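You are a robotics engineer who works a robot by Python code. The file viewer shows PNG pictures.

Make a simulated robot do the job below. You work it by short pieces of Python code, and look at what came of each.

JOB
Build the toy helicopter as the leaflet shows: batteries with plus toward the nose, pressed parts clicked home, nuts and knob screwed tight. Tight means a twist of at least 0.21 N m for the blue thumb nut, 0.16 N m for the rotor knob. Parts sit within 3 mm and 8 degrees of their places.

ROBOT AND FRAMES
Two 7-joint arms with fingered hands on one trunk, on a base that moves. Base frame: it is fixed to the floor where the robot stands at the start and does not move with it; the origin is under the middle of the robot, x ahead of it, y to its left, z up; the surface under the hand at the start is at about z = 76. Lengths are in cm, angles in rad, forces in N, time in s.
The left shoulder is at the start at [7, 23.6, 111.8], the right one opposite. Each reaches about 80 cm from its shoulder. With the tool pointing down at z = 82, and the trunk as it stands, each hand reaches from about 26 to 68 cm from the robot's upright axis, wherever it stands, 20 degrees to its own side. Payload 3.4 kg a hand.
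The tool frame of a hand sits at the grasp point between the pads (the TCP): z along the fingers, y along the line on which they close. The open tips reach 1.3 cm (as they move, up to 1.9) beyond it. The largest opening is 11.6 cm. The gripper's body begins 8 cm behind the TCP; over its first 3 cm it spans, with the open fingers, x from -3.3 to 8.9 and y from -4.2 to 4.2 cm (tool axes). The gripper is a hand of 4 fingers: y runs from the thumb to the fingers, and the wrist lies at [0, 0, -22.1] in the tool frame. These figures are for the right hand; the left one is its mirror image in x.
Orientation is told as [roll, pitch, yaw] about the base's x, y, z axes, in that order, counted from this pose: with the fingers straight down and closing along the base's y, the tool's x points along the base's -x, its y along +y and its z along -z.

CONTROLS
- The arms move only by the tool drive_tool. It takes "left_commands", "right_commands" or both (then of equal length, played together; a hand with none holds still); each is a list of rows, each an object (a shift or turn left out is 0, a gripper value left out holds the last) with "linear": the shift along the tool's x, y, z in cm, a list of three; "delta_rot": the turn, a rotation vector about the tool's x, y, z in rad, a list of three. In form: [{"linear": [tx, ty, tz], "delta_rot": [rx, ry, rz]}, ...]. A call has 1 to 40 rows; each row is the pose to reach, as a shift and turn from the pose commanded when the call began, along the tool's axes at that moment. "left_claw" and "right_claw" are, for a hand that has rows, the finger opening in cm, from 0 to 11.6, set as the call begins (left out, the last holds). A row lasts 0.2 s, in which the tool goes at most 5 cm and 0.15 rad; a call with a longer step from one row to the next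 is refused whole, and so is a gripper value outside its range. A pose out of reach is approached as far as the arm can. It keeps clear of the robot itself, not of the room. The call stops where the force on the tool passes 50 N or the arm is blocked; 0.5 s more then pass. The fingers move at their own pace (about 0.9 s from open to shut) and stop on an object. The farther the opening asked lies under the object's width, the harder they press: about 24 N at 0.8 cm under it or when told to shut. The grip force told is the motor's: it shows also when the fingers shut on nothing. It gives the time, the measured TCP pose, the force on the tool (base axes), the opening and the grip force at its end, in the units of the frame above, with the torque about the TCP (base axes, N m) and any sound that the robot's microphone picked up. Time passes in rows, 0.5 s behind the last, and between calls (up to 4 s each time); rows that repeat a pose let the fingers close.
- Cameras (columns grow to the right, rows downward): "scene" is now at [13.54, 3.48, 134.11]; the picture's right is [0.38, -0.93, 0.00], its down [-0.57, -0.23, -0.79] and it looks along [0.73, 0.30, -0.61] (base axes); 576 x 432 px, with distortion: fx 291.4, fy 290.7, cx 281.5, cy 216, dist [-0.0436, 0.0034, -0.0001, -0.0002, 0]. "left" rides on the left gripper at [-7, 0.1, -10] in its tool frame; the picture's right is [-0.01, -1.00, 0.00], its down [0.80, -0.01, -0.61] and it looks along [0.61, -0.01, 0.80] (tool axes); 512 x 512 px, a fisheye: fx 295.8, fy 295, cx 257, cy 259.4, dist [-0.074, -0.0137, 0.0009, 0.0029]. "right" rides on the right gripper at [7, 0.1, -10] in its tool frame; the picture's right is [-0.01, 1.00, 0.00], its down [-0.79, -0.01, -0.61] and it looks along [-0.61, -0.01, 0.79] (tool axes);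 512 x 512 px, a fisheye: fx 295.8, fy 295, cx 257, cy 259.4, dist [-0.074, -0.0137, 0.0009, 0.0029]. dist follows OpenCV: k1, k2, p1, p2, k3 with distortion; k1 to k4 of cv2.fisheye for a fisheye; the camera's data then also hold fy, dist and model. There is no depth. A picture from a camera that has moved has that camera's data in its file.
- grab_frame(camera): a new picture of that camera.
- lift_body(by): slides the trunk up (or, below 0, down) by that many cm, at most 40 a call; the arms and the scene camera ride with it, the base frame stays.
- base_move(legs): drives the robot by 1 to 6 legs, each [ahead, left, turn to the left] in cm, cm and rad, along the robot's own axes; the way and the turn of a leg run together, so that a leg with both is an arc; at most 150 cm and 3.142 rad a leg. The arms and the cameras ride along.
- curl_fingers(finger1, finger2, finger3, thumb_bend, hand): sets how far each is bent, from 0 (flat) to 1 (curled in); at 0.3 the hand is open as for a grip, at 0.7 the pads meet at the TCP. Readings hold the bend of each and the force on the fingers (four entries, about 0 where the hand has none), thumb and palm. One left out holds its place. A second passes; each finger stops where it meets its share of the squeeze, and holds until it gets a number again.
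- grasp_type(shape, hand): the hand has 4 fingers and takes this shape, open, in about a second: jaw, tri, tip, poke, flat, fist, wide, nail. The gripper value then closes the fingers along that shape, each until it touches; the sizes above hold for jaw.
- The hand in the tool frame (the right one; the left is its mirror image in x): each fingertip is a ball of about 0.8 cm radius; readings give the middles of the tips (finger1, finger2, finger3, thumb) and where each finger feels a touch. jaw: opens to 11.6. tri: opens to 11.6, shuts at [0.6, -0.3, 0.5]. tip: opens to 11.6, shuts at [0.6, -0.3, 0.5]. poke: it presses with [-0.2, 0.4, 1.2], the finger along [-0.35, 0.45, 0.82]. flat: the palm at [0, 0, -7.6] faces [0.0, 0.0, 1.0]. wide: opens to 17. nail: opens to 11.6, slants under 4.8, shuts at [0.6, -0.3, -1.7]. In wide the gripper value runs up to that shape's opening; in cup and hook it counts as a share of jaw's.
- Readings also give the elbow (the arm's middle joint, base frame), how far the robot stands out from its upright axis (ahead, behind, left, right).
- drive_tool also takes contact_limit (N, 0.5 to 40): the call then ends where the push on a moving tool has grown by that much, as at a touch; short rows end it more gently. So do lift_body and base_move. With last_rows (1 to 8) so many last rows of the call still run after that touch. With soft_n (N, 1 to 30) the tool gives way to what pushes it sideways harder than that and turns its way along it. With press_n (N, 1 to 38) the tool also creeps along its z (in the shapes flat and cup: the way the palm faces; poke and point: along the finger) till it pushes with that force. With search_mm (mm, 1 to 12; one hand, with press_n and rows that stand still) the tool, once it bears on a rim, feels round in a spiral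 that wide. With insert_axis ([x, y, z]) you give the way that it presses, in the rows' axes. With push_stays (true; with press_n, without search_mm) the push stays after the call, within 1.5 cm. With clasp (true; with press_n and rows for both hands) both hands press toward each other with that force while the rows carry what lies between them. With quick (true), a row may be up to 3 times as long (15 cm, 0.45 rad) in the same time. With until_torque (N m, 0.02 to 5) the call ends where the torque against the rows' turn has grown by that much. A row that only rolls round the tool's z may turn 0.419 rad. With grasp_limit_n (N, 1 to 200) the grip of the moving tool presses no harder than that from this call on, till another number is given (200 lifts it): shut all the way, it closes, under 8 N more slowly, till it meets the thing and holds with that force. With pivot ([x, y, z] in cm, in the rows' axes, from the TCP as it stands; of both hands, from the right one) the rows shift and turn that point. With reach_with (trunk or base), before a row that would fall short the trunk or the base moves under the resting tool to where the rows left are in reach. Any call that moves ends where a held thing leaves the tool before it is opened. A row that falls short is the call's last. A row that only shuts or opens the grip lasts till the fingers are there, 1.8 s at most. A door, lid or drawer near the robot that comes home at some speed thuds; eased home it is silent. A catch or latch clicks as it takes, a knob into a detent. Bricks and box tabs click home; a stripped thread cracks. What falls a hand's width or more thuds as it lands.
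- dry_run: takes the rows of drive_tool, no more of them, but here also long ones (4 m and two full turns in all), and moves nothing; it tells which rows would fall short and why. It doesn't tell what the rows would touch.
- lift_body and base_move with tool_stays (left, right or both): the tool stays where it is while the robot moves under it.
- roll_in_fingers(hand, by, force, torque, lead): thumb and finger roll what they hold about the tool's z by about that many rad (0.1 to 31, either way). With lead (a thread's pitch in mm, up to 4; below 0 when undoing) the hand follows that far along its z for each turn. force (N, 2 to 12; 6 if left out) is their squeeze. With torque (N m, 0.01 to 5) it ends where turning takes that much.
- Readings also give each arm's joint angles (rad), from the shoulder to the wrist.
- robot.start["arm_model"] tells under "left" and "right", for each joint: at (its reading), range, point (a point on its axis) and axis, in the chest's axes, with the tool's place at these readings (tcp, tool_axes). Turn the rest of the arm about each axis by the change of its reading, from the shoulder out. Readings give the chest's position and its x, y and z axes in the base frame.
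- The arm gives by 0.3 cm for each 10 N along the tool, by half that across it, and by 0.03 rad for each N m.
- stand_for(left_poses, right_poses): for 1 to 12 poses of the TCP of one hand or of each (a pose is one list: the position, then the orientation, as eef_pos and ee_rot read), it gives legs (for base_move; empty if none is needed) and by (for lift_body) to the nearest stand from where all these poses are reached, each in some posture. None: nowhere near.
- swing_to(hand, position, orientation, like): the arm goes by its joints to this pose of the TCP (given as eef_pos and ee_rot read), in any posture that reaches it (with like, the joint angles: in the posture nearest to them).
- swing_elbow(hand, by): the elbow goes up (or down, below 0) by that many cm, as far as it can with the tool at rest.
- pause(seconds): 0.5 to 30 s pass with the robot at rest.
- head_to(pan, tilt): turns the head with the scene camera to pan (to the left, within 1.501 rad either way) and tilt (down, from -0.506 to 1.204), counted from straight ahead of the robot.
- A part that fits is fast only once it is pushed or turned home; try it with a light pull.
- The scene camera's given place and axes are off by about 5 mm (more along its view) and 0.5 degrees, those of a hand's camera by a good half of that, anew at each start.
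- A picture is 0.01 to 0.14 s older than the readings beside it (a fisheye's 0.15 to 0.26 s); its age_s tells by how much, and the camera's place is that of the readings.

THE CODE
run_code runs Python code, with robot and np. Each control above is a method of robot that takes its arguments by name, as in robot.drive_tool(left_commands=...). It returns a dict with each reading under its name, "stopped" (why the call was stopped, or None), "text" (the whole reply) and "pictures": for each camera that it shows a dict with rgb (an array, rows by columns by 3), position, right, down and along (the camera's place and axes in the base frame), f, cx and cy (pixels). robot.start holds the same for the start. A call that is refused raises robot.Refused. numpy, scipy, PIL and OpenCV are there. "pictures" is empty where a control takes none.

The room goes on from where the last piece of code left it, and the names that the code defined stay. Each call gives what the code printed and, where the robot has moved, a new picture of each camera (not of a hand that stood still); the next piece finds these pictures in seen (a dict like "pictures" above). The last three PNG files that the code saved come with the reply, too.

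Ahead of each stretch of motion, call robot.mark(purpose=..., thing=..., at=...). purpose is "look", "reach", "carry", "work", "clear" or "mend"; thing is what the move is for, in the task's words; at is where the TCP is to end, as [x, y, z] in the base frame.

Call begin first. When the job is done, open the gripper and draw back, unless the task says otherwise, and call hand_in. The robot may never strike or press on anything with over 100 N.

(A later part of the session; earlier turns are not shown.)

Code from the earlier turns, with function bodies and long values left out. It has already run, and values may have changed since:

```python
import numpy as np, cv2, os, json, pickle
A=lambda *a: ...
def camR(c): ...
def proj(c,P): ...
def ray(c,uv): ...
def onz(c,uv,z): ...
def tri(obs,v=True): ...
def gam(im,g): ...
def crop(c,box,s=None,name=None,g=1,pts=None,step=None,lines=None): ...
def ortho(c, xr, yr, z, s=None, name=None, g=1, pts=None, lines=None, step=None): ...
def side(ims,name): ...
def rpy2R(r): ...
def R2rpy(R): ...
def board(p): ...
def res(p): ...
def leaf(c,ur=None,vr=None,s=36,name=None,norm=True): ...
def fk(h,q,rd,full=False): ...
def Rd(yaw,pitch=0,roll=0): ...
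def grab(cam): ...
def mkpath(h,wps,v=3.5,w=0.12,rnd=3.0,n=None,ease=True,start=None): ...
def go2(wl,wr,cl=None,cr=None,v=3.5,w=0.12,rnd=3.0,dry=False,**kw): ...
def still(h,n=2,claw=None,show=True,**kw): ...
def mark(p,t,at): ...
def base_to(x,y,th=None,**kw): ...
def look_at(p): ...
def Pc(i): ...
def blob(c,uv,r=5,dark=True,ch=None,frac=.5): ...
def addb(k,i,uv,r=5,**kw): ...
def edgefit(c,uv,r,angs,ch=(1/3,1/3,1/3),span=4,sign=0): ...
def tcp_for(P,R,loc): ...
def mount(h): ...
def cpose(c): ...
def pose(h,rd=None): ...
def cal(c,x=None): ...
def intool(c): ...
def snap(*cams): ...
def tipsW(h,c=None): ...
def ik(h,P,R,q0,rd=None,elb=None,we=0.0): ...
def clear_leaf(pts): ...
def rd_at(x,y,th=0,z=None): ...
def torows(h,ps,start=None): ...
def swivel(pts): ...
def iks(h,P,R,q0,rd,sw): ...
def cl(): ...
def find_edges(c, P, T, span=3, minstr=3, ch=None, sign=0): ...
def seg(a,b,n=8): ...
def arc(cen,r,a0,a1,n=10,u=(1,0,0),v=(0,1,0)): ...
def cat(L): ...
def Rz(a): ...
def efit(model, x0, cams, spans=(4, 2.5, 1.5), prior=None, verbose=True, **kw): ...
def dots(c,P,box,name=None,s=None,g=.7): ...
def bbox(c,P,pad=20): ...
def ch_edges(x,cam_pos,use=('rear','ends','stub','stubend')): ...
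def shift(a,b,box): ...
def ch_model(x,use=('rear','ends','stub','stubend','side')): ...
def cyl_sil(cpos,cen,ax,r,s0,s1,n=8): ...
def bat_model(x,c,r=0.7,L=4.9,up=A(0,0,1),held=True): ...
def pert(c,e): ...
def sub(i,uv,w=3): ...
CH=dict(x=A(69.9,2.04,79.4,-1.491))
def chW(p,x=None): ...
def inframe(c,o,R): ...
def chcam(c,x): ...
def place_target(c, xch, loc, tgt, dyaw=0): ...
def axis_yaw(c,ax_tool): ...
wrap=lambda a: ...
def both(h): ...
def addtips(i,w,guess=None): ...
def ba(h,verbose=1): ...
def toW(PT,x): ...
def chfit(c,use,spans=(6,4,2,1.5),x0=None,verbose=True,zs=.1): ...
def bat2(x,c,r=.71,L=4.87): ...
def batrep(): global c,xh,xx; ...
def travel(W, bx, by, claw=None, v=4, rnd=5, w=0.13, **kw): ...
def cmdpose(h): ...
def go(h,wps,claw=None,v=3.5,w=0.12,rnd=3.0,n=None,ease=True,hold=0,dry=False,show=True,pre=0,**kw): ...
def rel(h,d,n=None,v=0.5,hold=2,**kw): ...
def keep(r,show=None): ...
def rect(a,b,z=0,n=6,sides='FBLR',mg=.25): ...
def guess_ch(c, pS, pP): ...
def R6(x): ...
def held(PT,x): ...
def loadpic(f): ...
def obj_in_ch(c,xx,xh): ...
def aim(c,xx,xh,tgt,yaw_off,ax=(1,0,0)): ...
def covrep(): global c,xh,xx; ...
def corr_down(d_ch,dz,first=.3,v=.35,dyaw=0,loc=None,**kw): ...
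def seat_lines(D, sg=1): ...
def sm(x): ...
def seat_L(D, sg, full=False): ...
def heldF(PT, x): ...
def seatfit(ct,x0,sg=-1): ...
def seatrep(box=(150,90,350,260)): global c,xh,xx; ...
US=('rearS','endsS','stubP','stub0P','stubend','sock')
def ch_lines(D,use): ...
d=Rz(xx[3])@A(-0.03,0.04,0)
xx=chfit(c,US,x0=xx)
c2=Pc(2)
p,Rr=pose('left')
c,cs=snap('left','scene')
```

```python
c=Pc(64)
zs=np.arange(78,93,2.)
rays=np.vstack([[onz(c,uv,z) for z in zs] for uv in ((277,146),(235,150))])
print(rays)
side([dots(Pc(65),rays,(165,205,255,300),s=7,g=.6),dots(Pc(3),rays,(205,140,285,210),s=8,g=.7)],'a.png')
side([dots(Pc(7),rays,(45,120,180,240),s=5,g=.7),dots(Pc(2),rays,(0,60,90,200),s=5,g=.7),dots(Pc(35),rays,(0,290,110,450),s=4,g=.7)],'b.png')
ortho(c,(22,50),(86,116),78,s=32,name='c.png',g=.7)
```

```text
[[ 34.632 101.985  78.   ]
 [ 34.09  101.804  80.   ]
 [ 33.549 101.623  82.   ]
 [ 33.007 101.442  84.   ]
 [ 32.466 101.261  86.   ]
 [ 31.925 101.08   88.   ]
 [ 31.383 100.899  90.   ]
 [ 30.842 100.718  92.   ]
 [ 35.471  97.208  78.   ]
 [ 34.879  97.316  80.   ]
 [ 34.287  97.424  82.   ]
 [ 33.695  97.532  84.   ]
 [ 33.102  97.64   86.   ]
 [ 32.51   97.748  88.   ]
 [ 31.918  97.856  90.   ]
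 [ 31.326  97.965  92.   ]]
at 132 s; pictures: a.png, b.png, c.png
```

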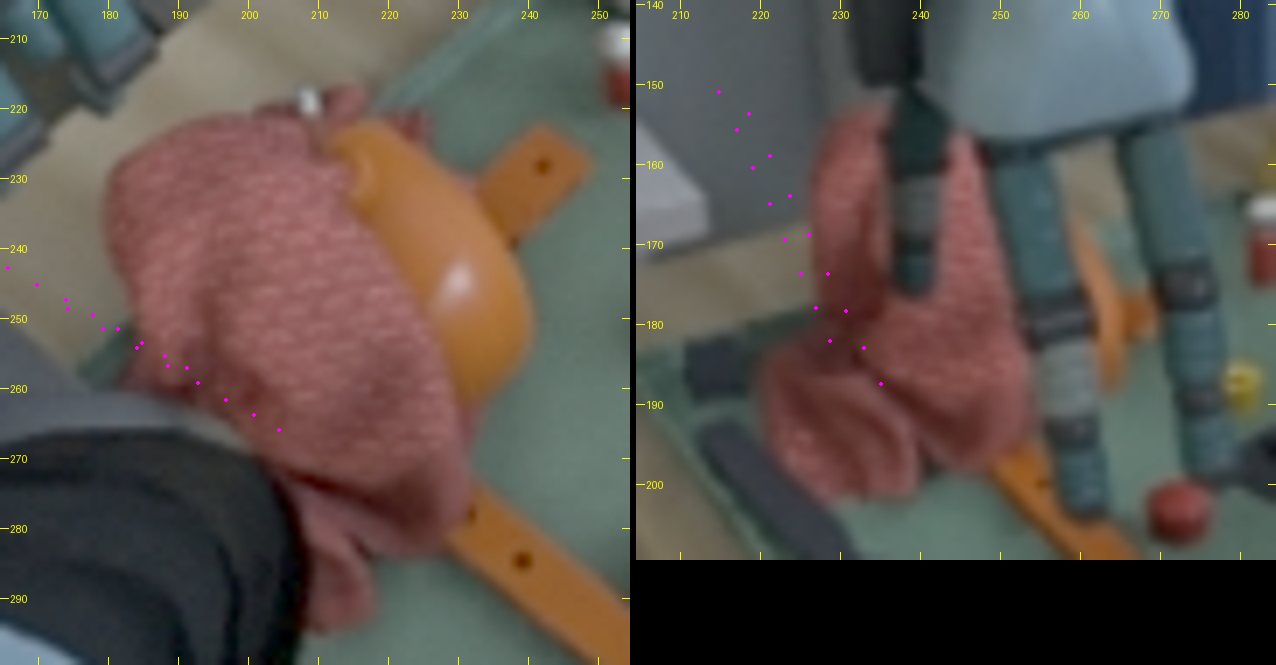

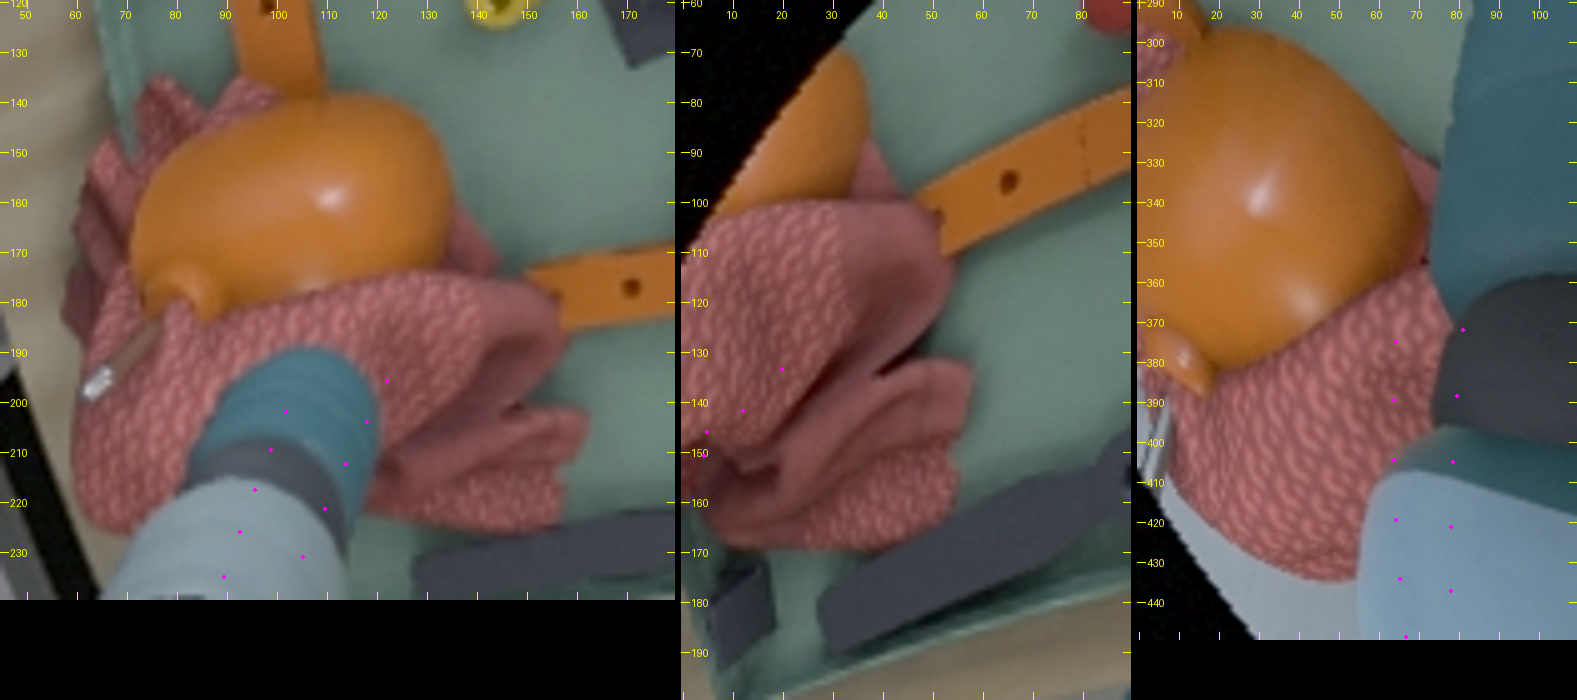

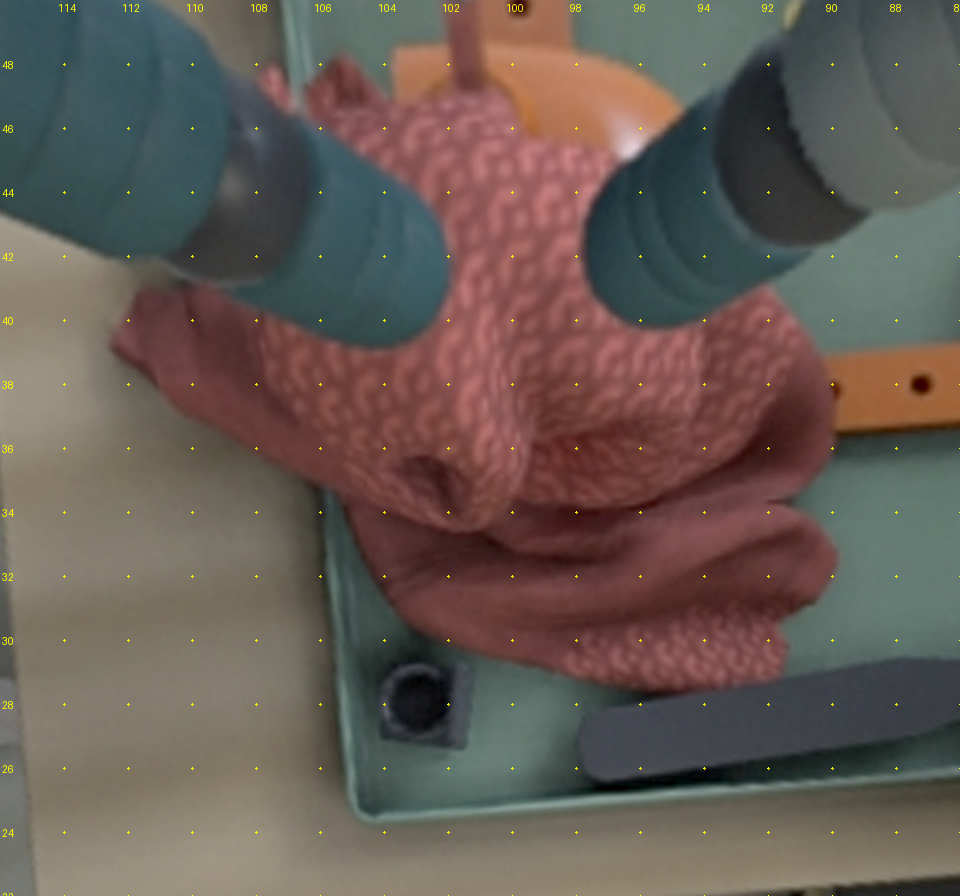

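```python
def classes(c):
    im=c['rgb'].astype(float); R_,G_,B_=im[...,0],im[...,1],im[...,2]
    red=(R_>1.35*G_)&(R_>1.3*B_)&(B_>0.72*G_)&(R_>35)
    orange=(R_>1.3*G_)&(B_<0.72*G_)
    robot_=(B_>1.18*R_)&(B_>=G_*.98)|(im.max(2)<45)
    return red,orange,robot_
X,Y,Z=np.meshgrid(np.arange(27,50,.4),np.arange(88,114,.4),np.arange(76.5,93,.4),indexing='ij'); V=np.stack([X,Y,Z],-1).reshape(-1,3)
ok=np.ones(len(V),bool); cnt=np.zeros(len(V))
ims=[]
for i in (2,3,7,28,35,64,65,0,42):
    c=Pc(i); red,org,rb_=classes(c); unk=cv2.dilate((red|org|rb_).astype(np.uint8),np.ones((2,2)))>0
    if c['cam']=='left':
        unk[185:,:]|=(np.abs(np.arange(512)-256)>(20 if i in(35,64) else 40))[None,:]&(np.abs(np.arange(512)-256)<205)[None,:]&~((c['rgb'][185:,:,0]>c['rgb'][185:,:,2]*1.15))
    if i==3: unk[140:205,233:280]=True
    if i==0: unk[:265,:50]=True
    uv=np.round(proj(c,V)).astype(int); H_,W_=red.shape
    ins=(uv[:,0]>=0)&(uv[:,0]<W_)&(uv[:,1]>=0)&(uv[:,1]<H_)
    u=np.clip(uv[:,0],0,W_-1); v=np.clip(uv[:,1],0,H_-1)
    ok&=~ins|unk[v,u]; cnt+=ins&red[v,u]
ok&=cnt>=3
Hm=np.where(ok.reshape(X.shape),Z,0).max(2)
print('     ',' '.join('%3d'%y for y in np.arange(88,114,.4)[::-4]))
for a in range(Hm.shape[0]-1,-1,-3): print('%5.1f'%X[a,0,0],' '.join('%3.0f'%h if h else '  .' for h in Hm[a,::-4]))
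```

```text
113 112 110 108 107 105 104 102 100  99  97  96  94  92  91  89  88
 49.8   .   .   .   .   .   .   .   .   .   .   .   .   .   .   .   .   .
 48.6   .   .   .   .   .  77   .   .   .   .   .   .   .   .   .   .   .
 47.4   .   .   .   .  79  78  80  79  80  81   .   .   .   .   .   .   .
 46.2   .   .   .   .  80  80  78  76   .   .   .   .   .   .   .   .   .
 45.0   .   .  77  79  79  81   .   .   .   .   .   .   .   .   .   .   .
 43.8   .   .  77  79  81  82  83  85   .  76  80  81   .  91  91   .   .
 42.6   .   .   .  79  82  83  85  86  87  87  80  89  89  89  90  87   .
 41.4   .  77  77   .  83  85  86  86  89  89  90  89  89  89  90  85   .
 40.2   .  78  80  81  83  85  87  88  89  89  89  90  89  89  89   .   .
 39.0   .  78  79  82  84  86  88  88  92  89  89  89  89  88  90  91  89
 37.8   .   .  80  82  84  86  88  88  92  88  88  88  84  87  91  92  93
 36.6   .   .   .  86  84  86  88  88  88  89  88  84  85  85  88  91  91
 35.4   .   .   .   .  77  84  86  88  89  90  89  88  90  87  87  89  89
 34.2   .   .   .   .   .  76  79  81  86  89  91  91  91  88  88  89  87
 33.0   .   .   .   .   .   .  78  80  81  81  82  89  91  89  81  88  89
 31.8   .   .   .   .   .   .  77  78  79  80  81  82  83  85  83   .   .
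 30.6   .   .   .   .   .   .   .   .  78  79  81  81  82  83   .   .   .
 29.4   .   .   .   .   .   .   .   .   .  76  77  78  79  80   .   .   .
 28.2   .   .   .   .   .   .   .   .   .   .   .   .   .   .   .   .   .
 27.0   .   .   .   .   .   .   .   .   .   .   .   .   .   .   .   .   .
at 132 s; pictures: none, as the robot has not moved
```

```python
Rr=Rd(3.2)
go('left',[((35.8,101.8,91),Rr)],v=3.5,claw=6.0)
r=go('left',[((35.8,101.8,85.0),Rr)],v=0.6,ease=False,hold=2,contact_limit=2.5)
c,cs=snap('left','scene'); crop(cs,(160,190,270,300),name='a.png',g=.6,s=7)
```

```text
t 134.6 | base [13.96, 53.43, 0.005] chest z 129.46 
  left [35.94, 101.77, 91.02] [0.001, -0.002, -3.077] F [1.1, 0.5, 0.3] T [0.0, 0.0, 0.01] w 5.89 gf 0.0 ff [0.0, 0.0, 0.1, 0.0, 0.0, 0.1] tip
    tips [[-1.98, 3.81, 0.48], [1.9, 3.65, 0.48], [1.88, -3.79, 0.49], [-1.89, -3.79, 0.38]] q [0.284, 2.018, -1.244, 2.129, -1.632, 0.576, 1.869] elb [19.47, 102.62, 138.51]
t 137.6 | base [13.96, 53.43, 0.005] chest z 129.46 
  left [35.87, 102.0, 84.87] [-0.002, 0.004, -3.089] F [0.5, 0.8, 1.3] T [-0.01, 0.02, -0.02] w 5.89 gf 0.1 ff [0.1, 0.0, 0.0, 0.1, 0.1, 0.0] tip
    tips [[-1.98, 3.81, 0.48], [1.9, 3.65, 0.48], [1.88, -3.79, 0.49], [-1.89, -3.79, 0.38]] q [0.229, 1.82, -1.274, 1.984, -1.81, 0.527, 1.976] elb [20.84, 104.36, 133.7]
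  > left_mean force: [0.52, 0.02, 0.01]
pic left 67 pose [ 35.865 101.843  84.822] [-0.001  0.001 -3.088]
pic scene 68
at 138 s; pictures: scene, left, a.png
```

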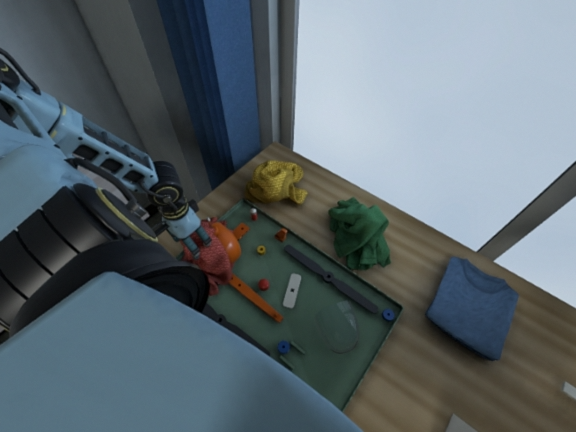

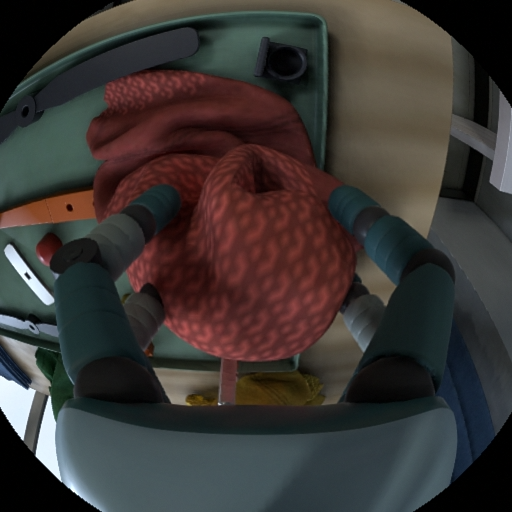

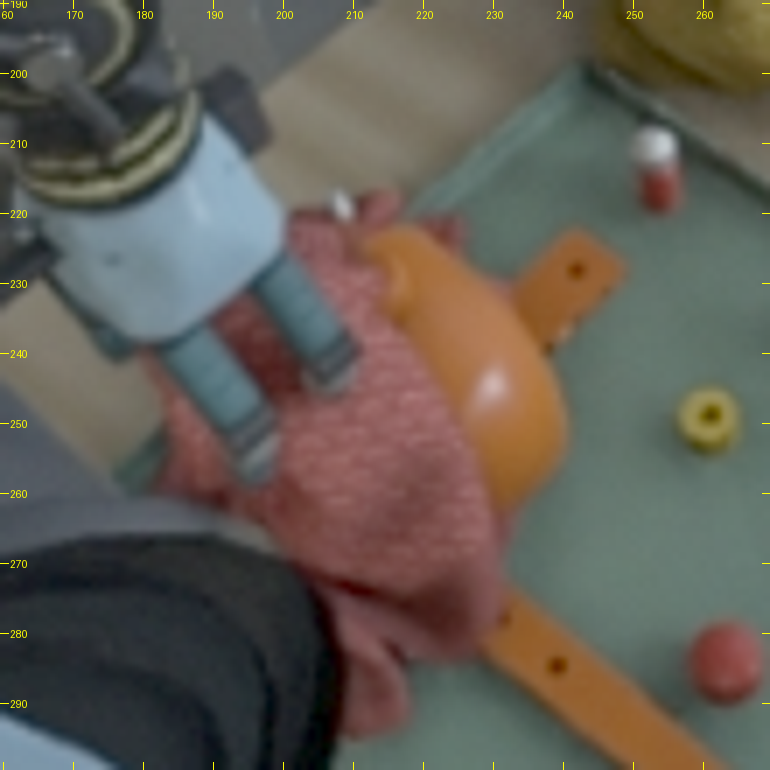

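```python
still('left',n=4,claw=1.0,grasp_limit_n=10)
c=snap('left'); crop(c,(60,40,450,400),s=3,name='a.png',g=.6)
```

```text
t 139.6 | base [13.96, 53.43, 0.005] chest z 129.46 
  left [35.87, 101.99, 84.87] [-0.002, 0.004, -3.089] F [0.1, 0.2, -0.7] T [0.02, -0.02, -0.01] w 0.96 gf 0.0 ff [0.0, 0.0, 0.1, 0.0, 0.0, 0.0] tip
    tips [[-1.97, 1.19, 0.5], [1.89, 1.2, 0.36], [1.85, -1.18, 0.4], [-1.94, -1.23, 0.47]] q [0.229, 1.82, -1.274, 1.984, -1.81, 0.527, 1.977] elb [20.98, 104.18, 133.51]
  > left_mean force: [0.23, -0.16, 0.09]
pic left 69 pose [ 35.877 101.835  84.824] [-0.002  0.001 -3.088]
at 140 s; pictures: scene, left, a.png
```

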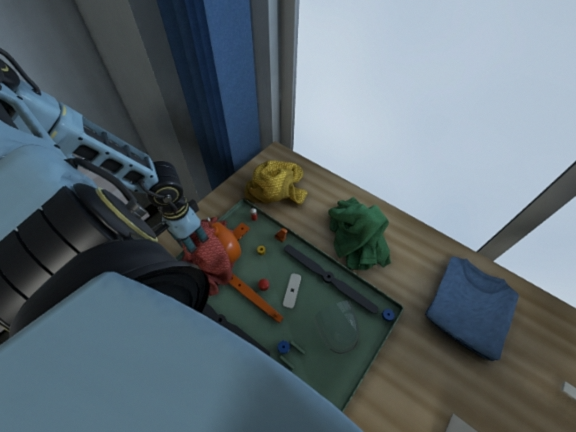

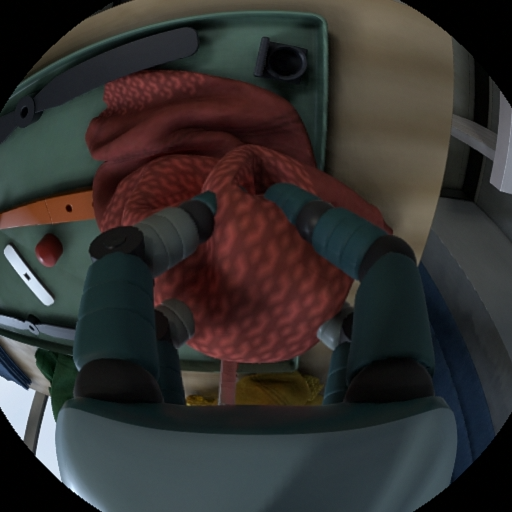

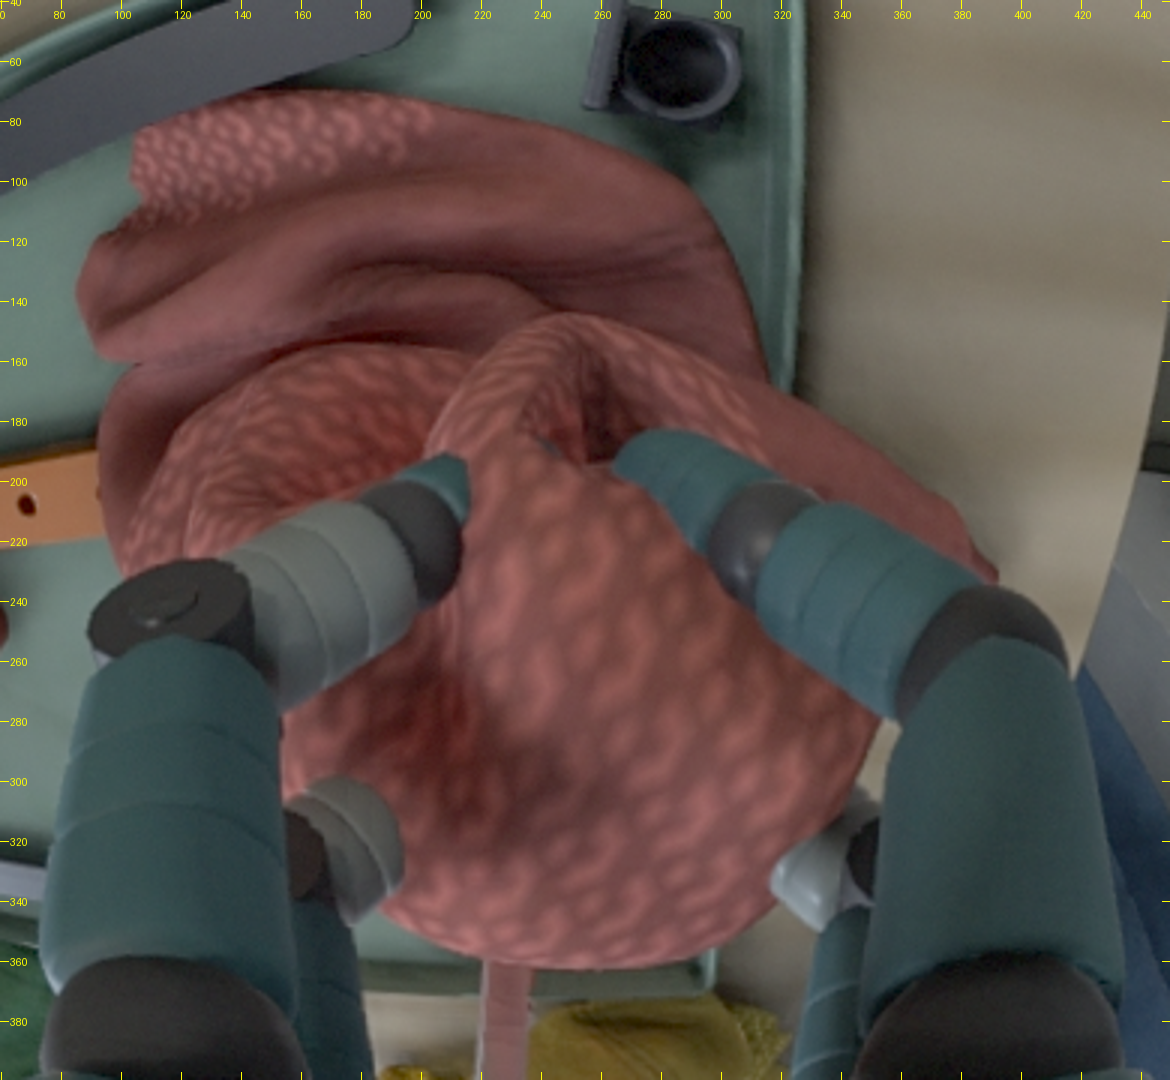

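```python
crop(Pc(67),(60,40,420,300),s=4,name='a.png',g=.5)
side([crop(Pc(42),(50,0,260,80),s=4,g=.6),crop(Pc(0),(0,205,60,285),s=8,g=.6)],'b.png')
side([crop(Pc(64),(225,200,335,310),s=7,g=.6),crop(Pc(68),(195,195,275,260),s=9,g=.6)],'c.png')
```

```text
at 140 s; pictures: a.png, b.png, c.png
```

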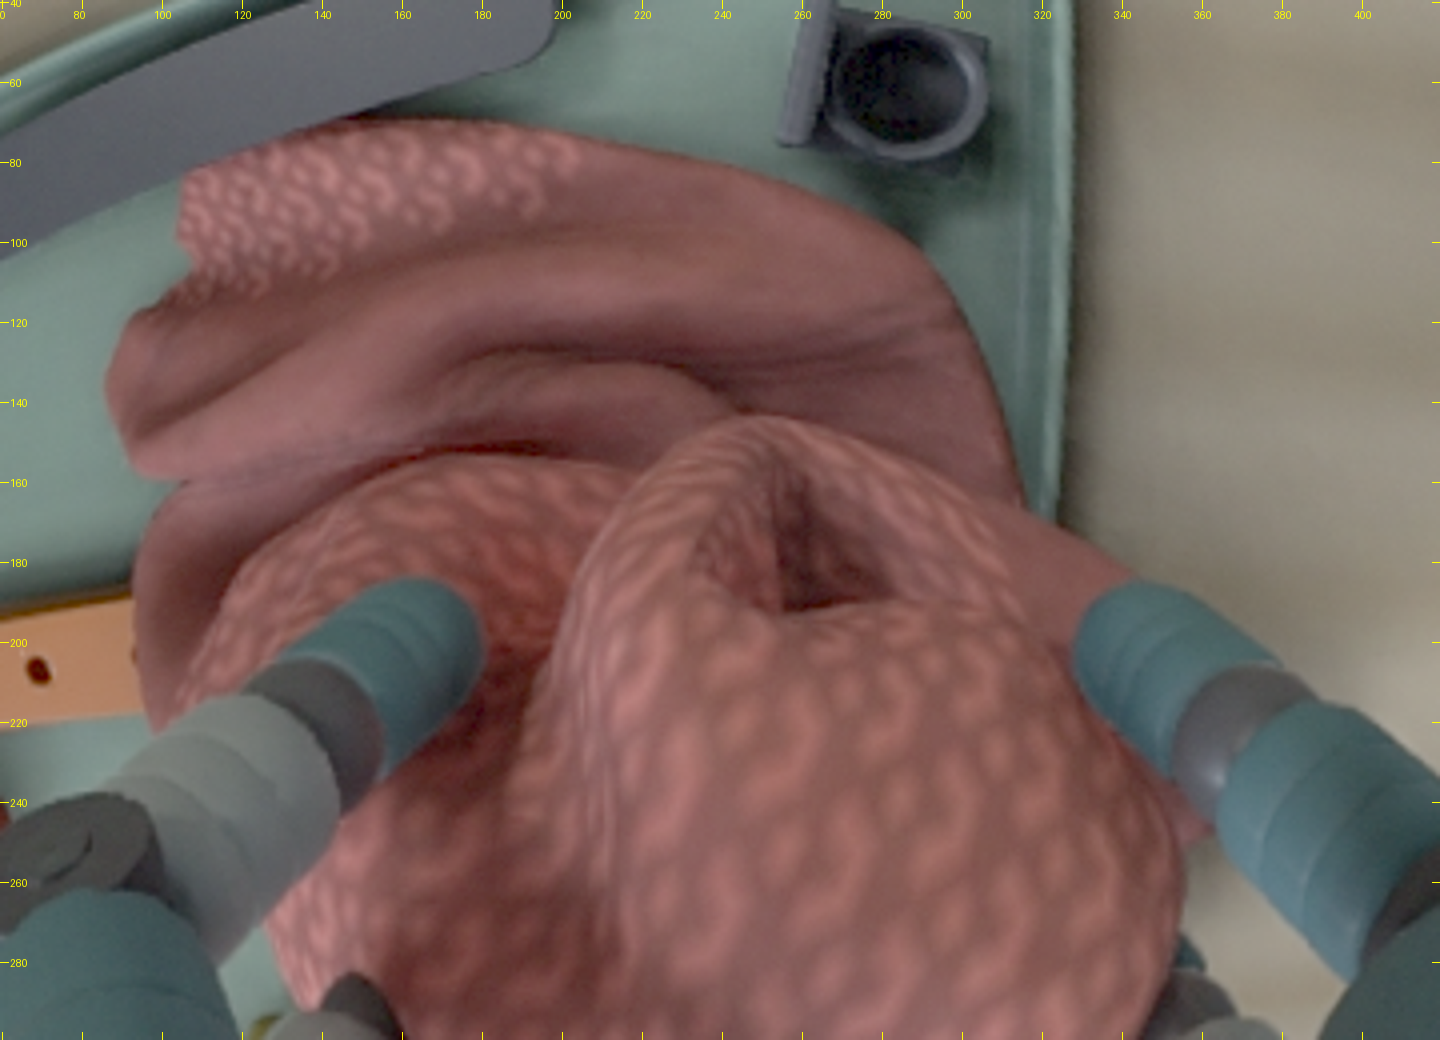

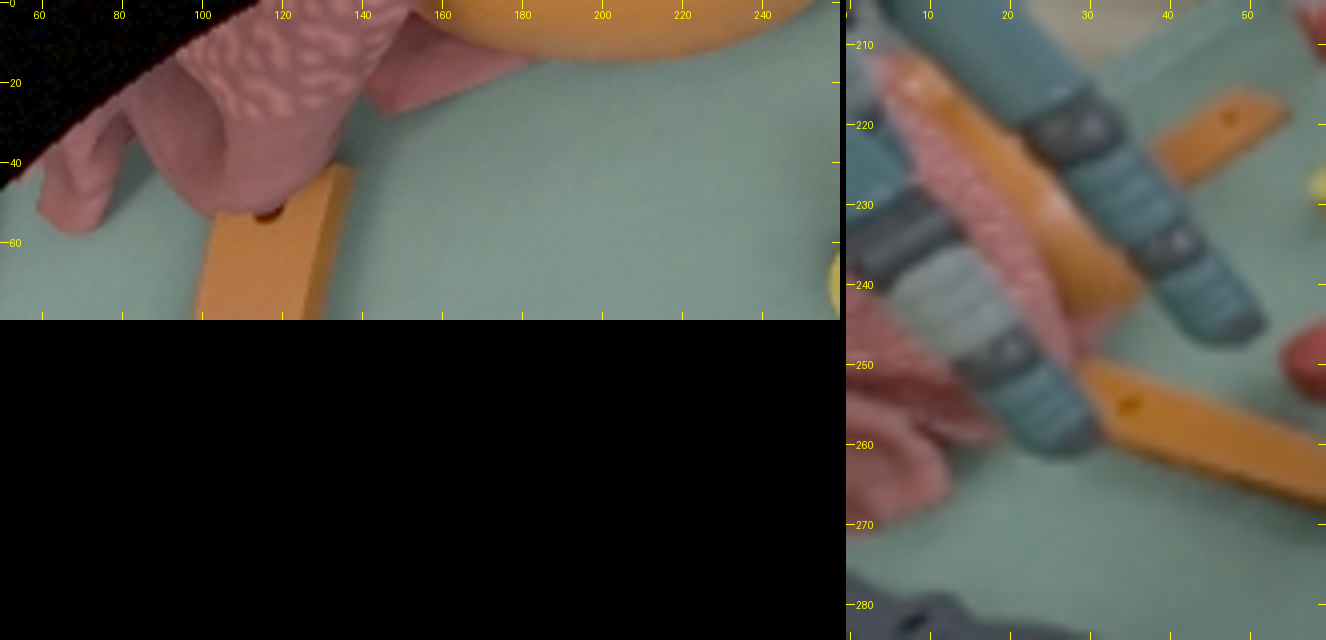

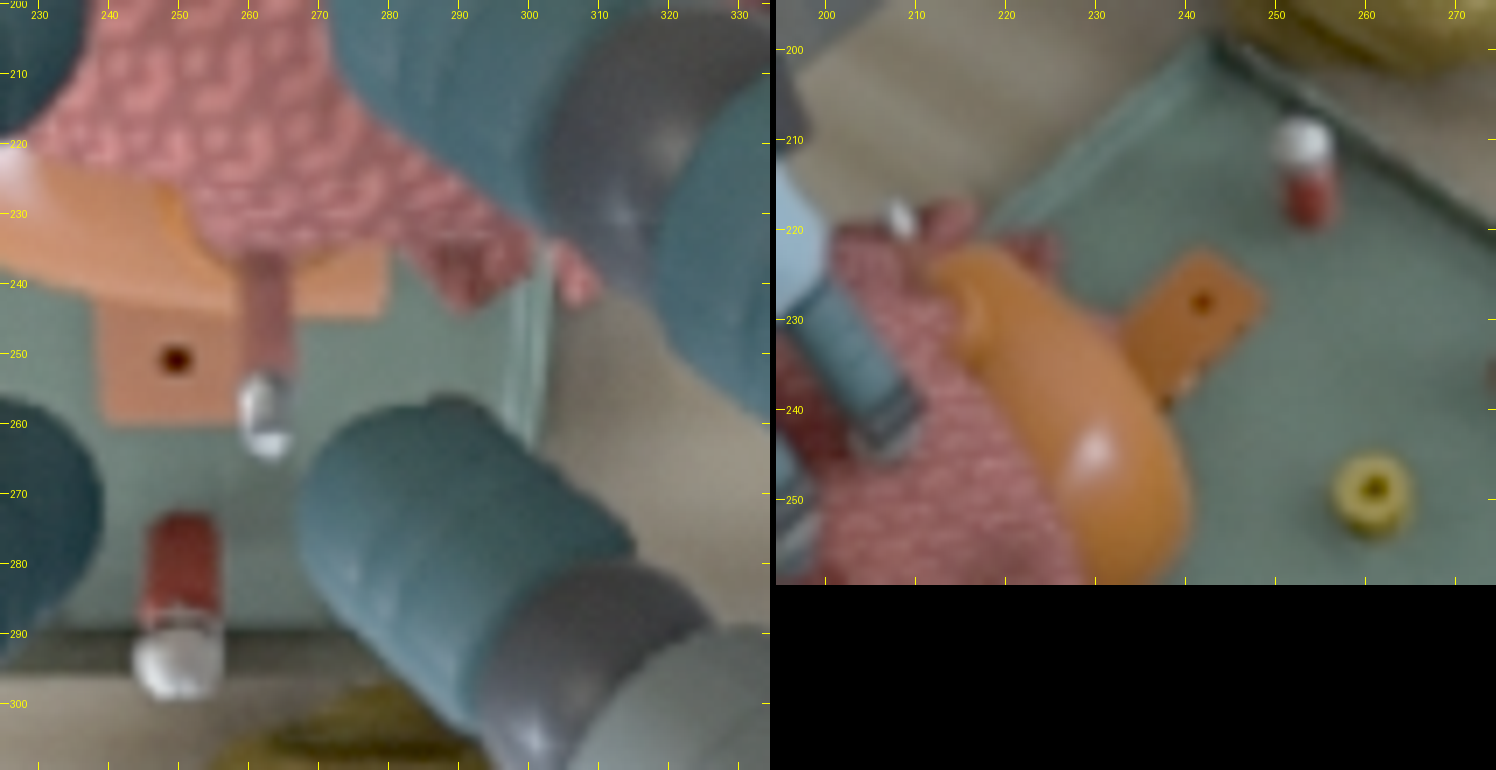

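```python
c=Pc(64)
print('near-left',onz(c,[(311,69),(311,140),(301,262),(250,64.5)],77.7))
print(onz(Pc(7),[(61,93),(384,50),(376,225)],77.7))
print('pilot',tri([(Pc(64),(250,293)),(Pc(7),(84,97.5))]),onz(Pc(64),(250.5,276),76.3))
TRAY0=dict(nl=onz(c,(311,68),77.7))
ortho(Pc(64),(20,62),(88,122),77.7,s=24,name='a.png',g=.7)
```

```text
near-left [[ 24.597 104.91   77.7  ]
 [ 33.5   105.886  77.7  ]
 [ 51.492 107.298  77.7  ]
 [ 24.824  98.223  77.7  ]]
[[ 58.207 107.877  77.7  ]
 [ 62.364  53.382  77.7  ]
 [ 29.106  50.59   77.7  ]]
tri [ 55.467 100.27   80.668] res [[0.7, 0.7], [0.9, 0.2]]
pilot [ 55.467 100.27   80.668] [ 55.888 100.204  76.3  ]
at 140 s; pictures: a.png
```

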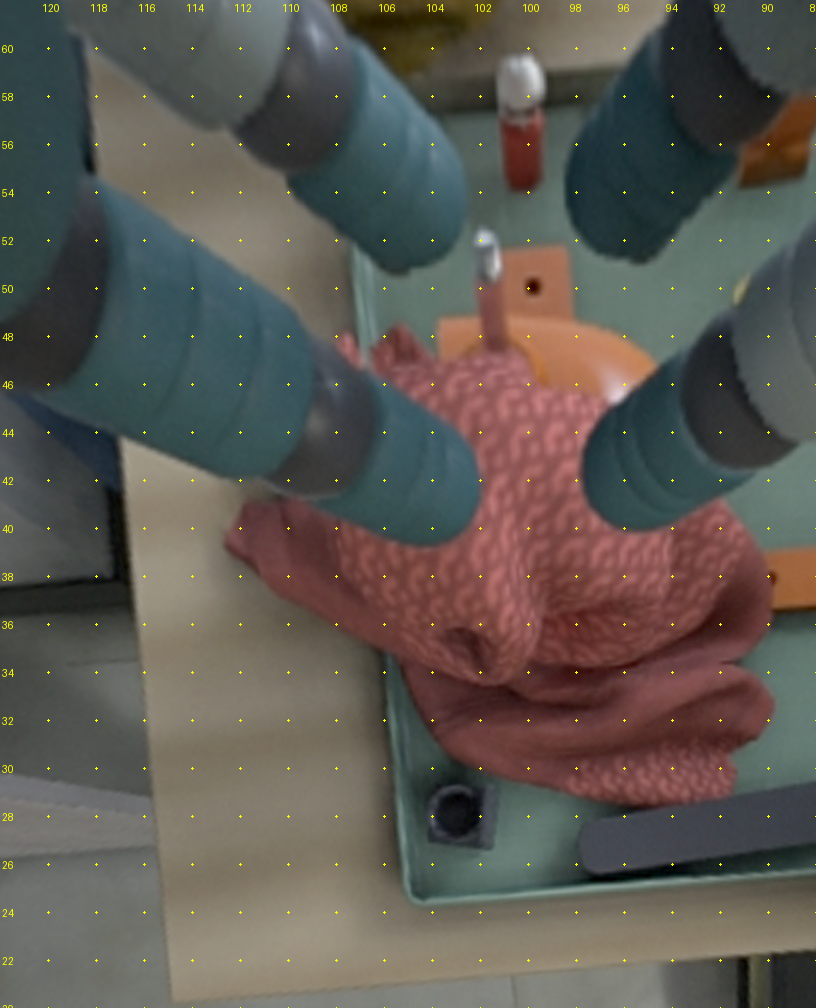

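```python
mark('reach','tray (to slide its parts out from under the cloth)',[41.1,110,77.9])
p,Rr=pose('left'); Rt=Rd(1.65)
W=[(p+A(-1,1,8),Rd(3.1)),((37,109,93),Rd(2.3)),((41.1,110.3,88),Rt),((41.1,110.1,79.5),Rt)]
r=go('left',W,dry=True,rnd=3)
if 'every row' in r['text']: go('left',W,rnd=3,claw=8.0,hold=1)
c=snap('left'); crop(c,(40,60,470,420),s=3,name='a.png',g=.6)
```

```text
dry 19 every row is in reach
t 144.0 | base [13.96, 53.43, 0.005] chest z 129.46 
  left [40.99, 110.42, 79.59] [-0.002, -0.004, 1.647] F [-0.2, 0.6, -0.5] T [0.0, -0.01, 0.01] w 8.06 gf 0.0 ff [0.0, 0.1, 0.0, 0.0, 0.0, 0.0] tip
    tips [[-1.81, 4.82, 0.42], [1.92, 4.8, 0.49], [1.86, -4.84, 0.54], [-1.88, -4.8, 0.46]] q [0.333, 1.518, -1.264, 1.421, -1.459, 0.641, -0.089] elb [23.0, 104.19, 125.54]
pic left 70 pose [ 40.961 110.458  79.67 ] [-0.002 -0.005  1.648]
at 144 s; pictures: scene, left, a.png
```

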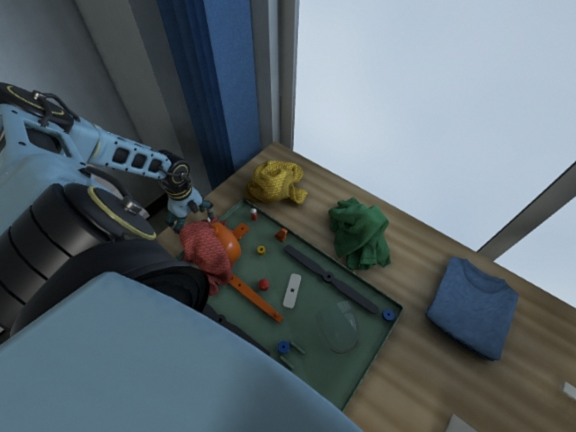

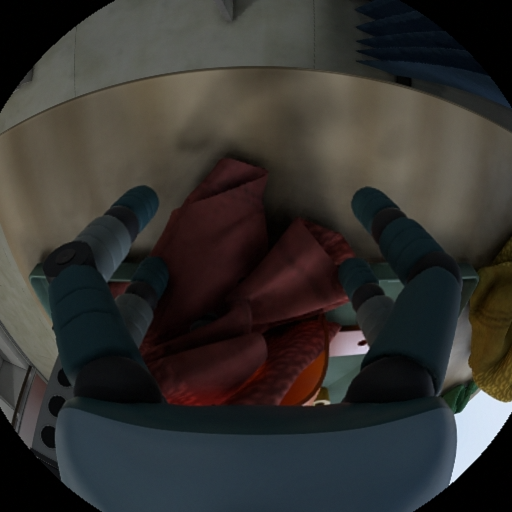

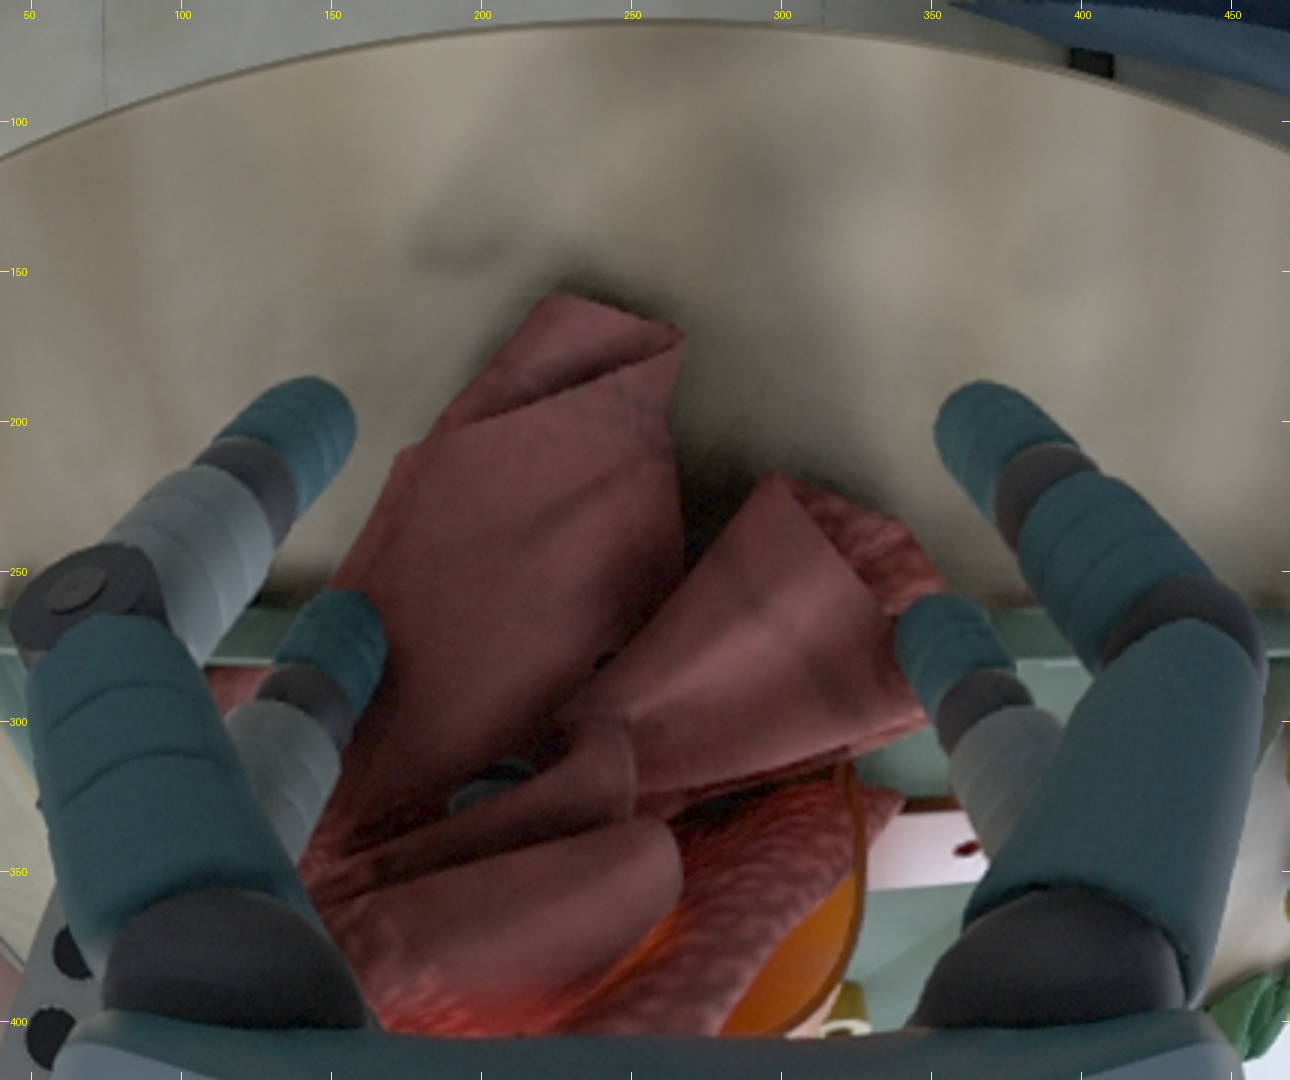

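```python
c=Pc(70)
crop(c,(160,280,270,370),s=10,name='a.png',g=.4)
for z in (76.3,77.7,78.5,79.5,80.5): print(z,onz(c,[(191,326),(203,321),(217,316)],z))
```

```text
76.3 [[ 37.095 100.631  76.3  ]
 [ 38.027 101.332  76.3  ]
 [ 39.043 102.001  76.3  ]]
77.7 [[ 37.441 102.386  77.7  ]
 [ 38.276 103.014  77.7  ]
 [ 39.187 103.613  77.7  ]]
78.5 [[ 37.639 103.388  78.5  ]
 [ 38.419 103.975  78.5  ]
 [ 39.269 104.534  78.5  ]]
79.5 [[ 37.886 104.642  79.5  ]
 [ 38.597 105.177  79.5  ]
 [ 39.371 105.686  79.5  ]]
80.5 [[ 38.133 105.895  80.5  ]
 [ 38.774 106.378  80.5  ]
 [ 39.473 106.838  80.5  ]]
at 144 s; pictures: a.png
```

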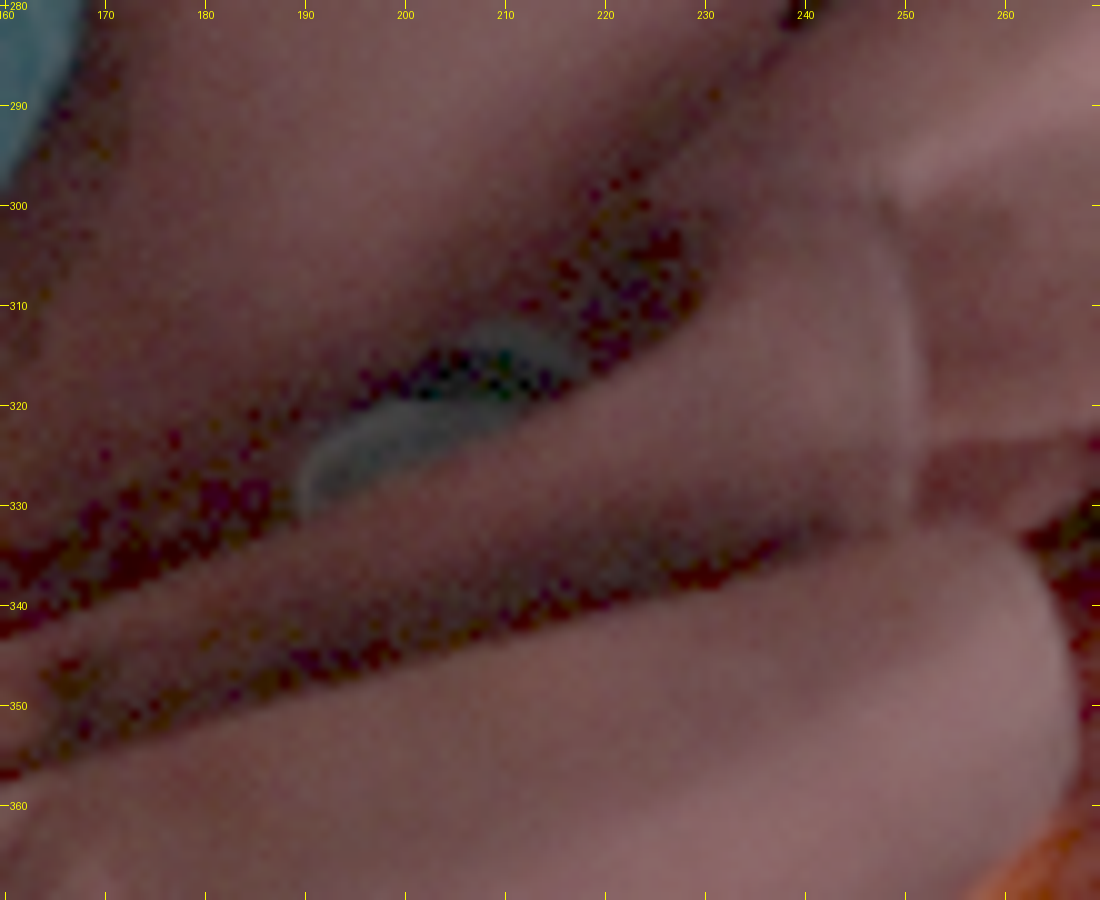

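```python
u=A(0.08,-0.997,0)
p,Rr=pose('left'); p0=A(41.15,110.1,77.75)
mark('work','tray (slide its parts out from under the cloth)',p0+u*15)
go('left',[(p0,Rt)],v=1,n=2,hold=0)
r=go('left',[(p0+u*5.5,Rt)],v=0.5,ease=False,contact_limit=12,hold=1)
c,cs=snap('left','scene'); crop(c,(40,160,470,420),s=3,name='a.png',g=.6)
```

```text
t 144.8 | base [13.96, 53.43, 0.005] chest z 129.46 
  left [41.47, 110.16, 77.6] [-0.006, 0.002, 1.647] F [0.5, 0.8, 0.5] T [-0.02, 0.02, 0.01] w 8.06 gf 0.0 ff [0.0, 0.0, 0.0, 0.1, 0.1, 0.1] tip
    tips [[-1.81, 4.82, 0.42], [1.92, 4.8, 0.49], [1.86, -4.84, 0.54], [-1.88, -4.8, 0.46]] q [0.326, 1.452, -1.264, 1.353, -1.456, 0.627, -0.11] elb [23.75, 103.98, 123.95]
t 147.7 | base [13.96, 53.43, 0.005] chest z 129.53 
  left [41.5, 104.62, 77.68] [0.003, 0.005, 1.656] F [0.3, 3.5, 0.8] T [-0.03, 0.03, 0.0] w 8.07 gf 0.0 ff [0.0, 1.3, 1.7, 0.0, 0.0, 0.0] tip
    tips [[-1.81, 4.82, 0.42], [1.92, 4.8, 0.49], [1.86, -4.84, 0.54], [-1.88, -4.8, 0.46]] q [0.333, 1.473, -1.274, 1.553, -1.696, 0.634, 0.206] elb [23.47, 104.02, 124.46]
  > left_touch: [-, [2.36, 4.9, 0.24], [2.41, -4.73, 0.23], -]
pic left 72 pose [ 41.581 104.512  77.699] [0.002 0.005 1.658]
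pic scene 73
at 148 s; pictures: scene, left, a.png
```

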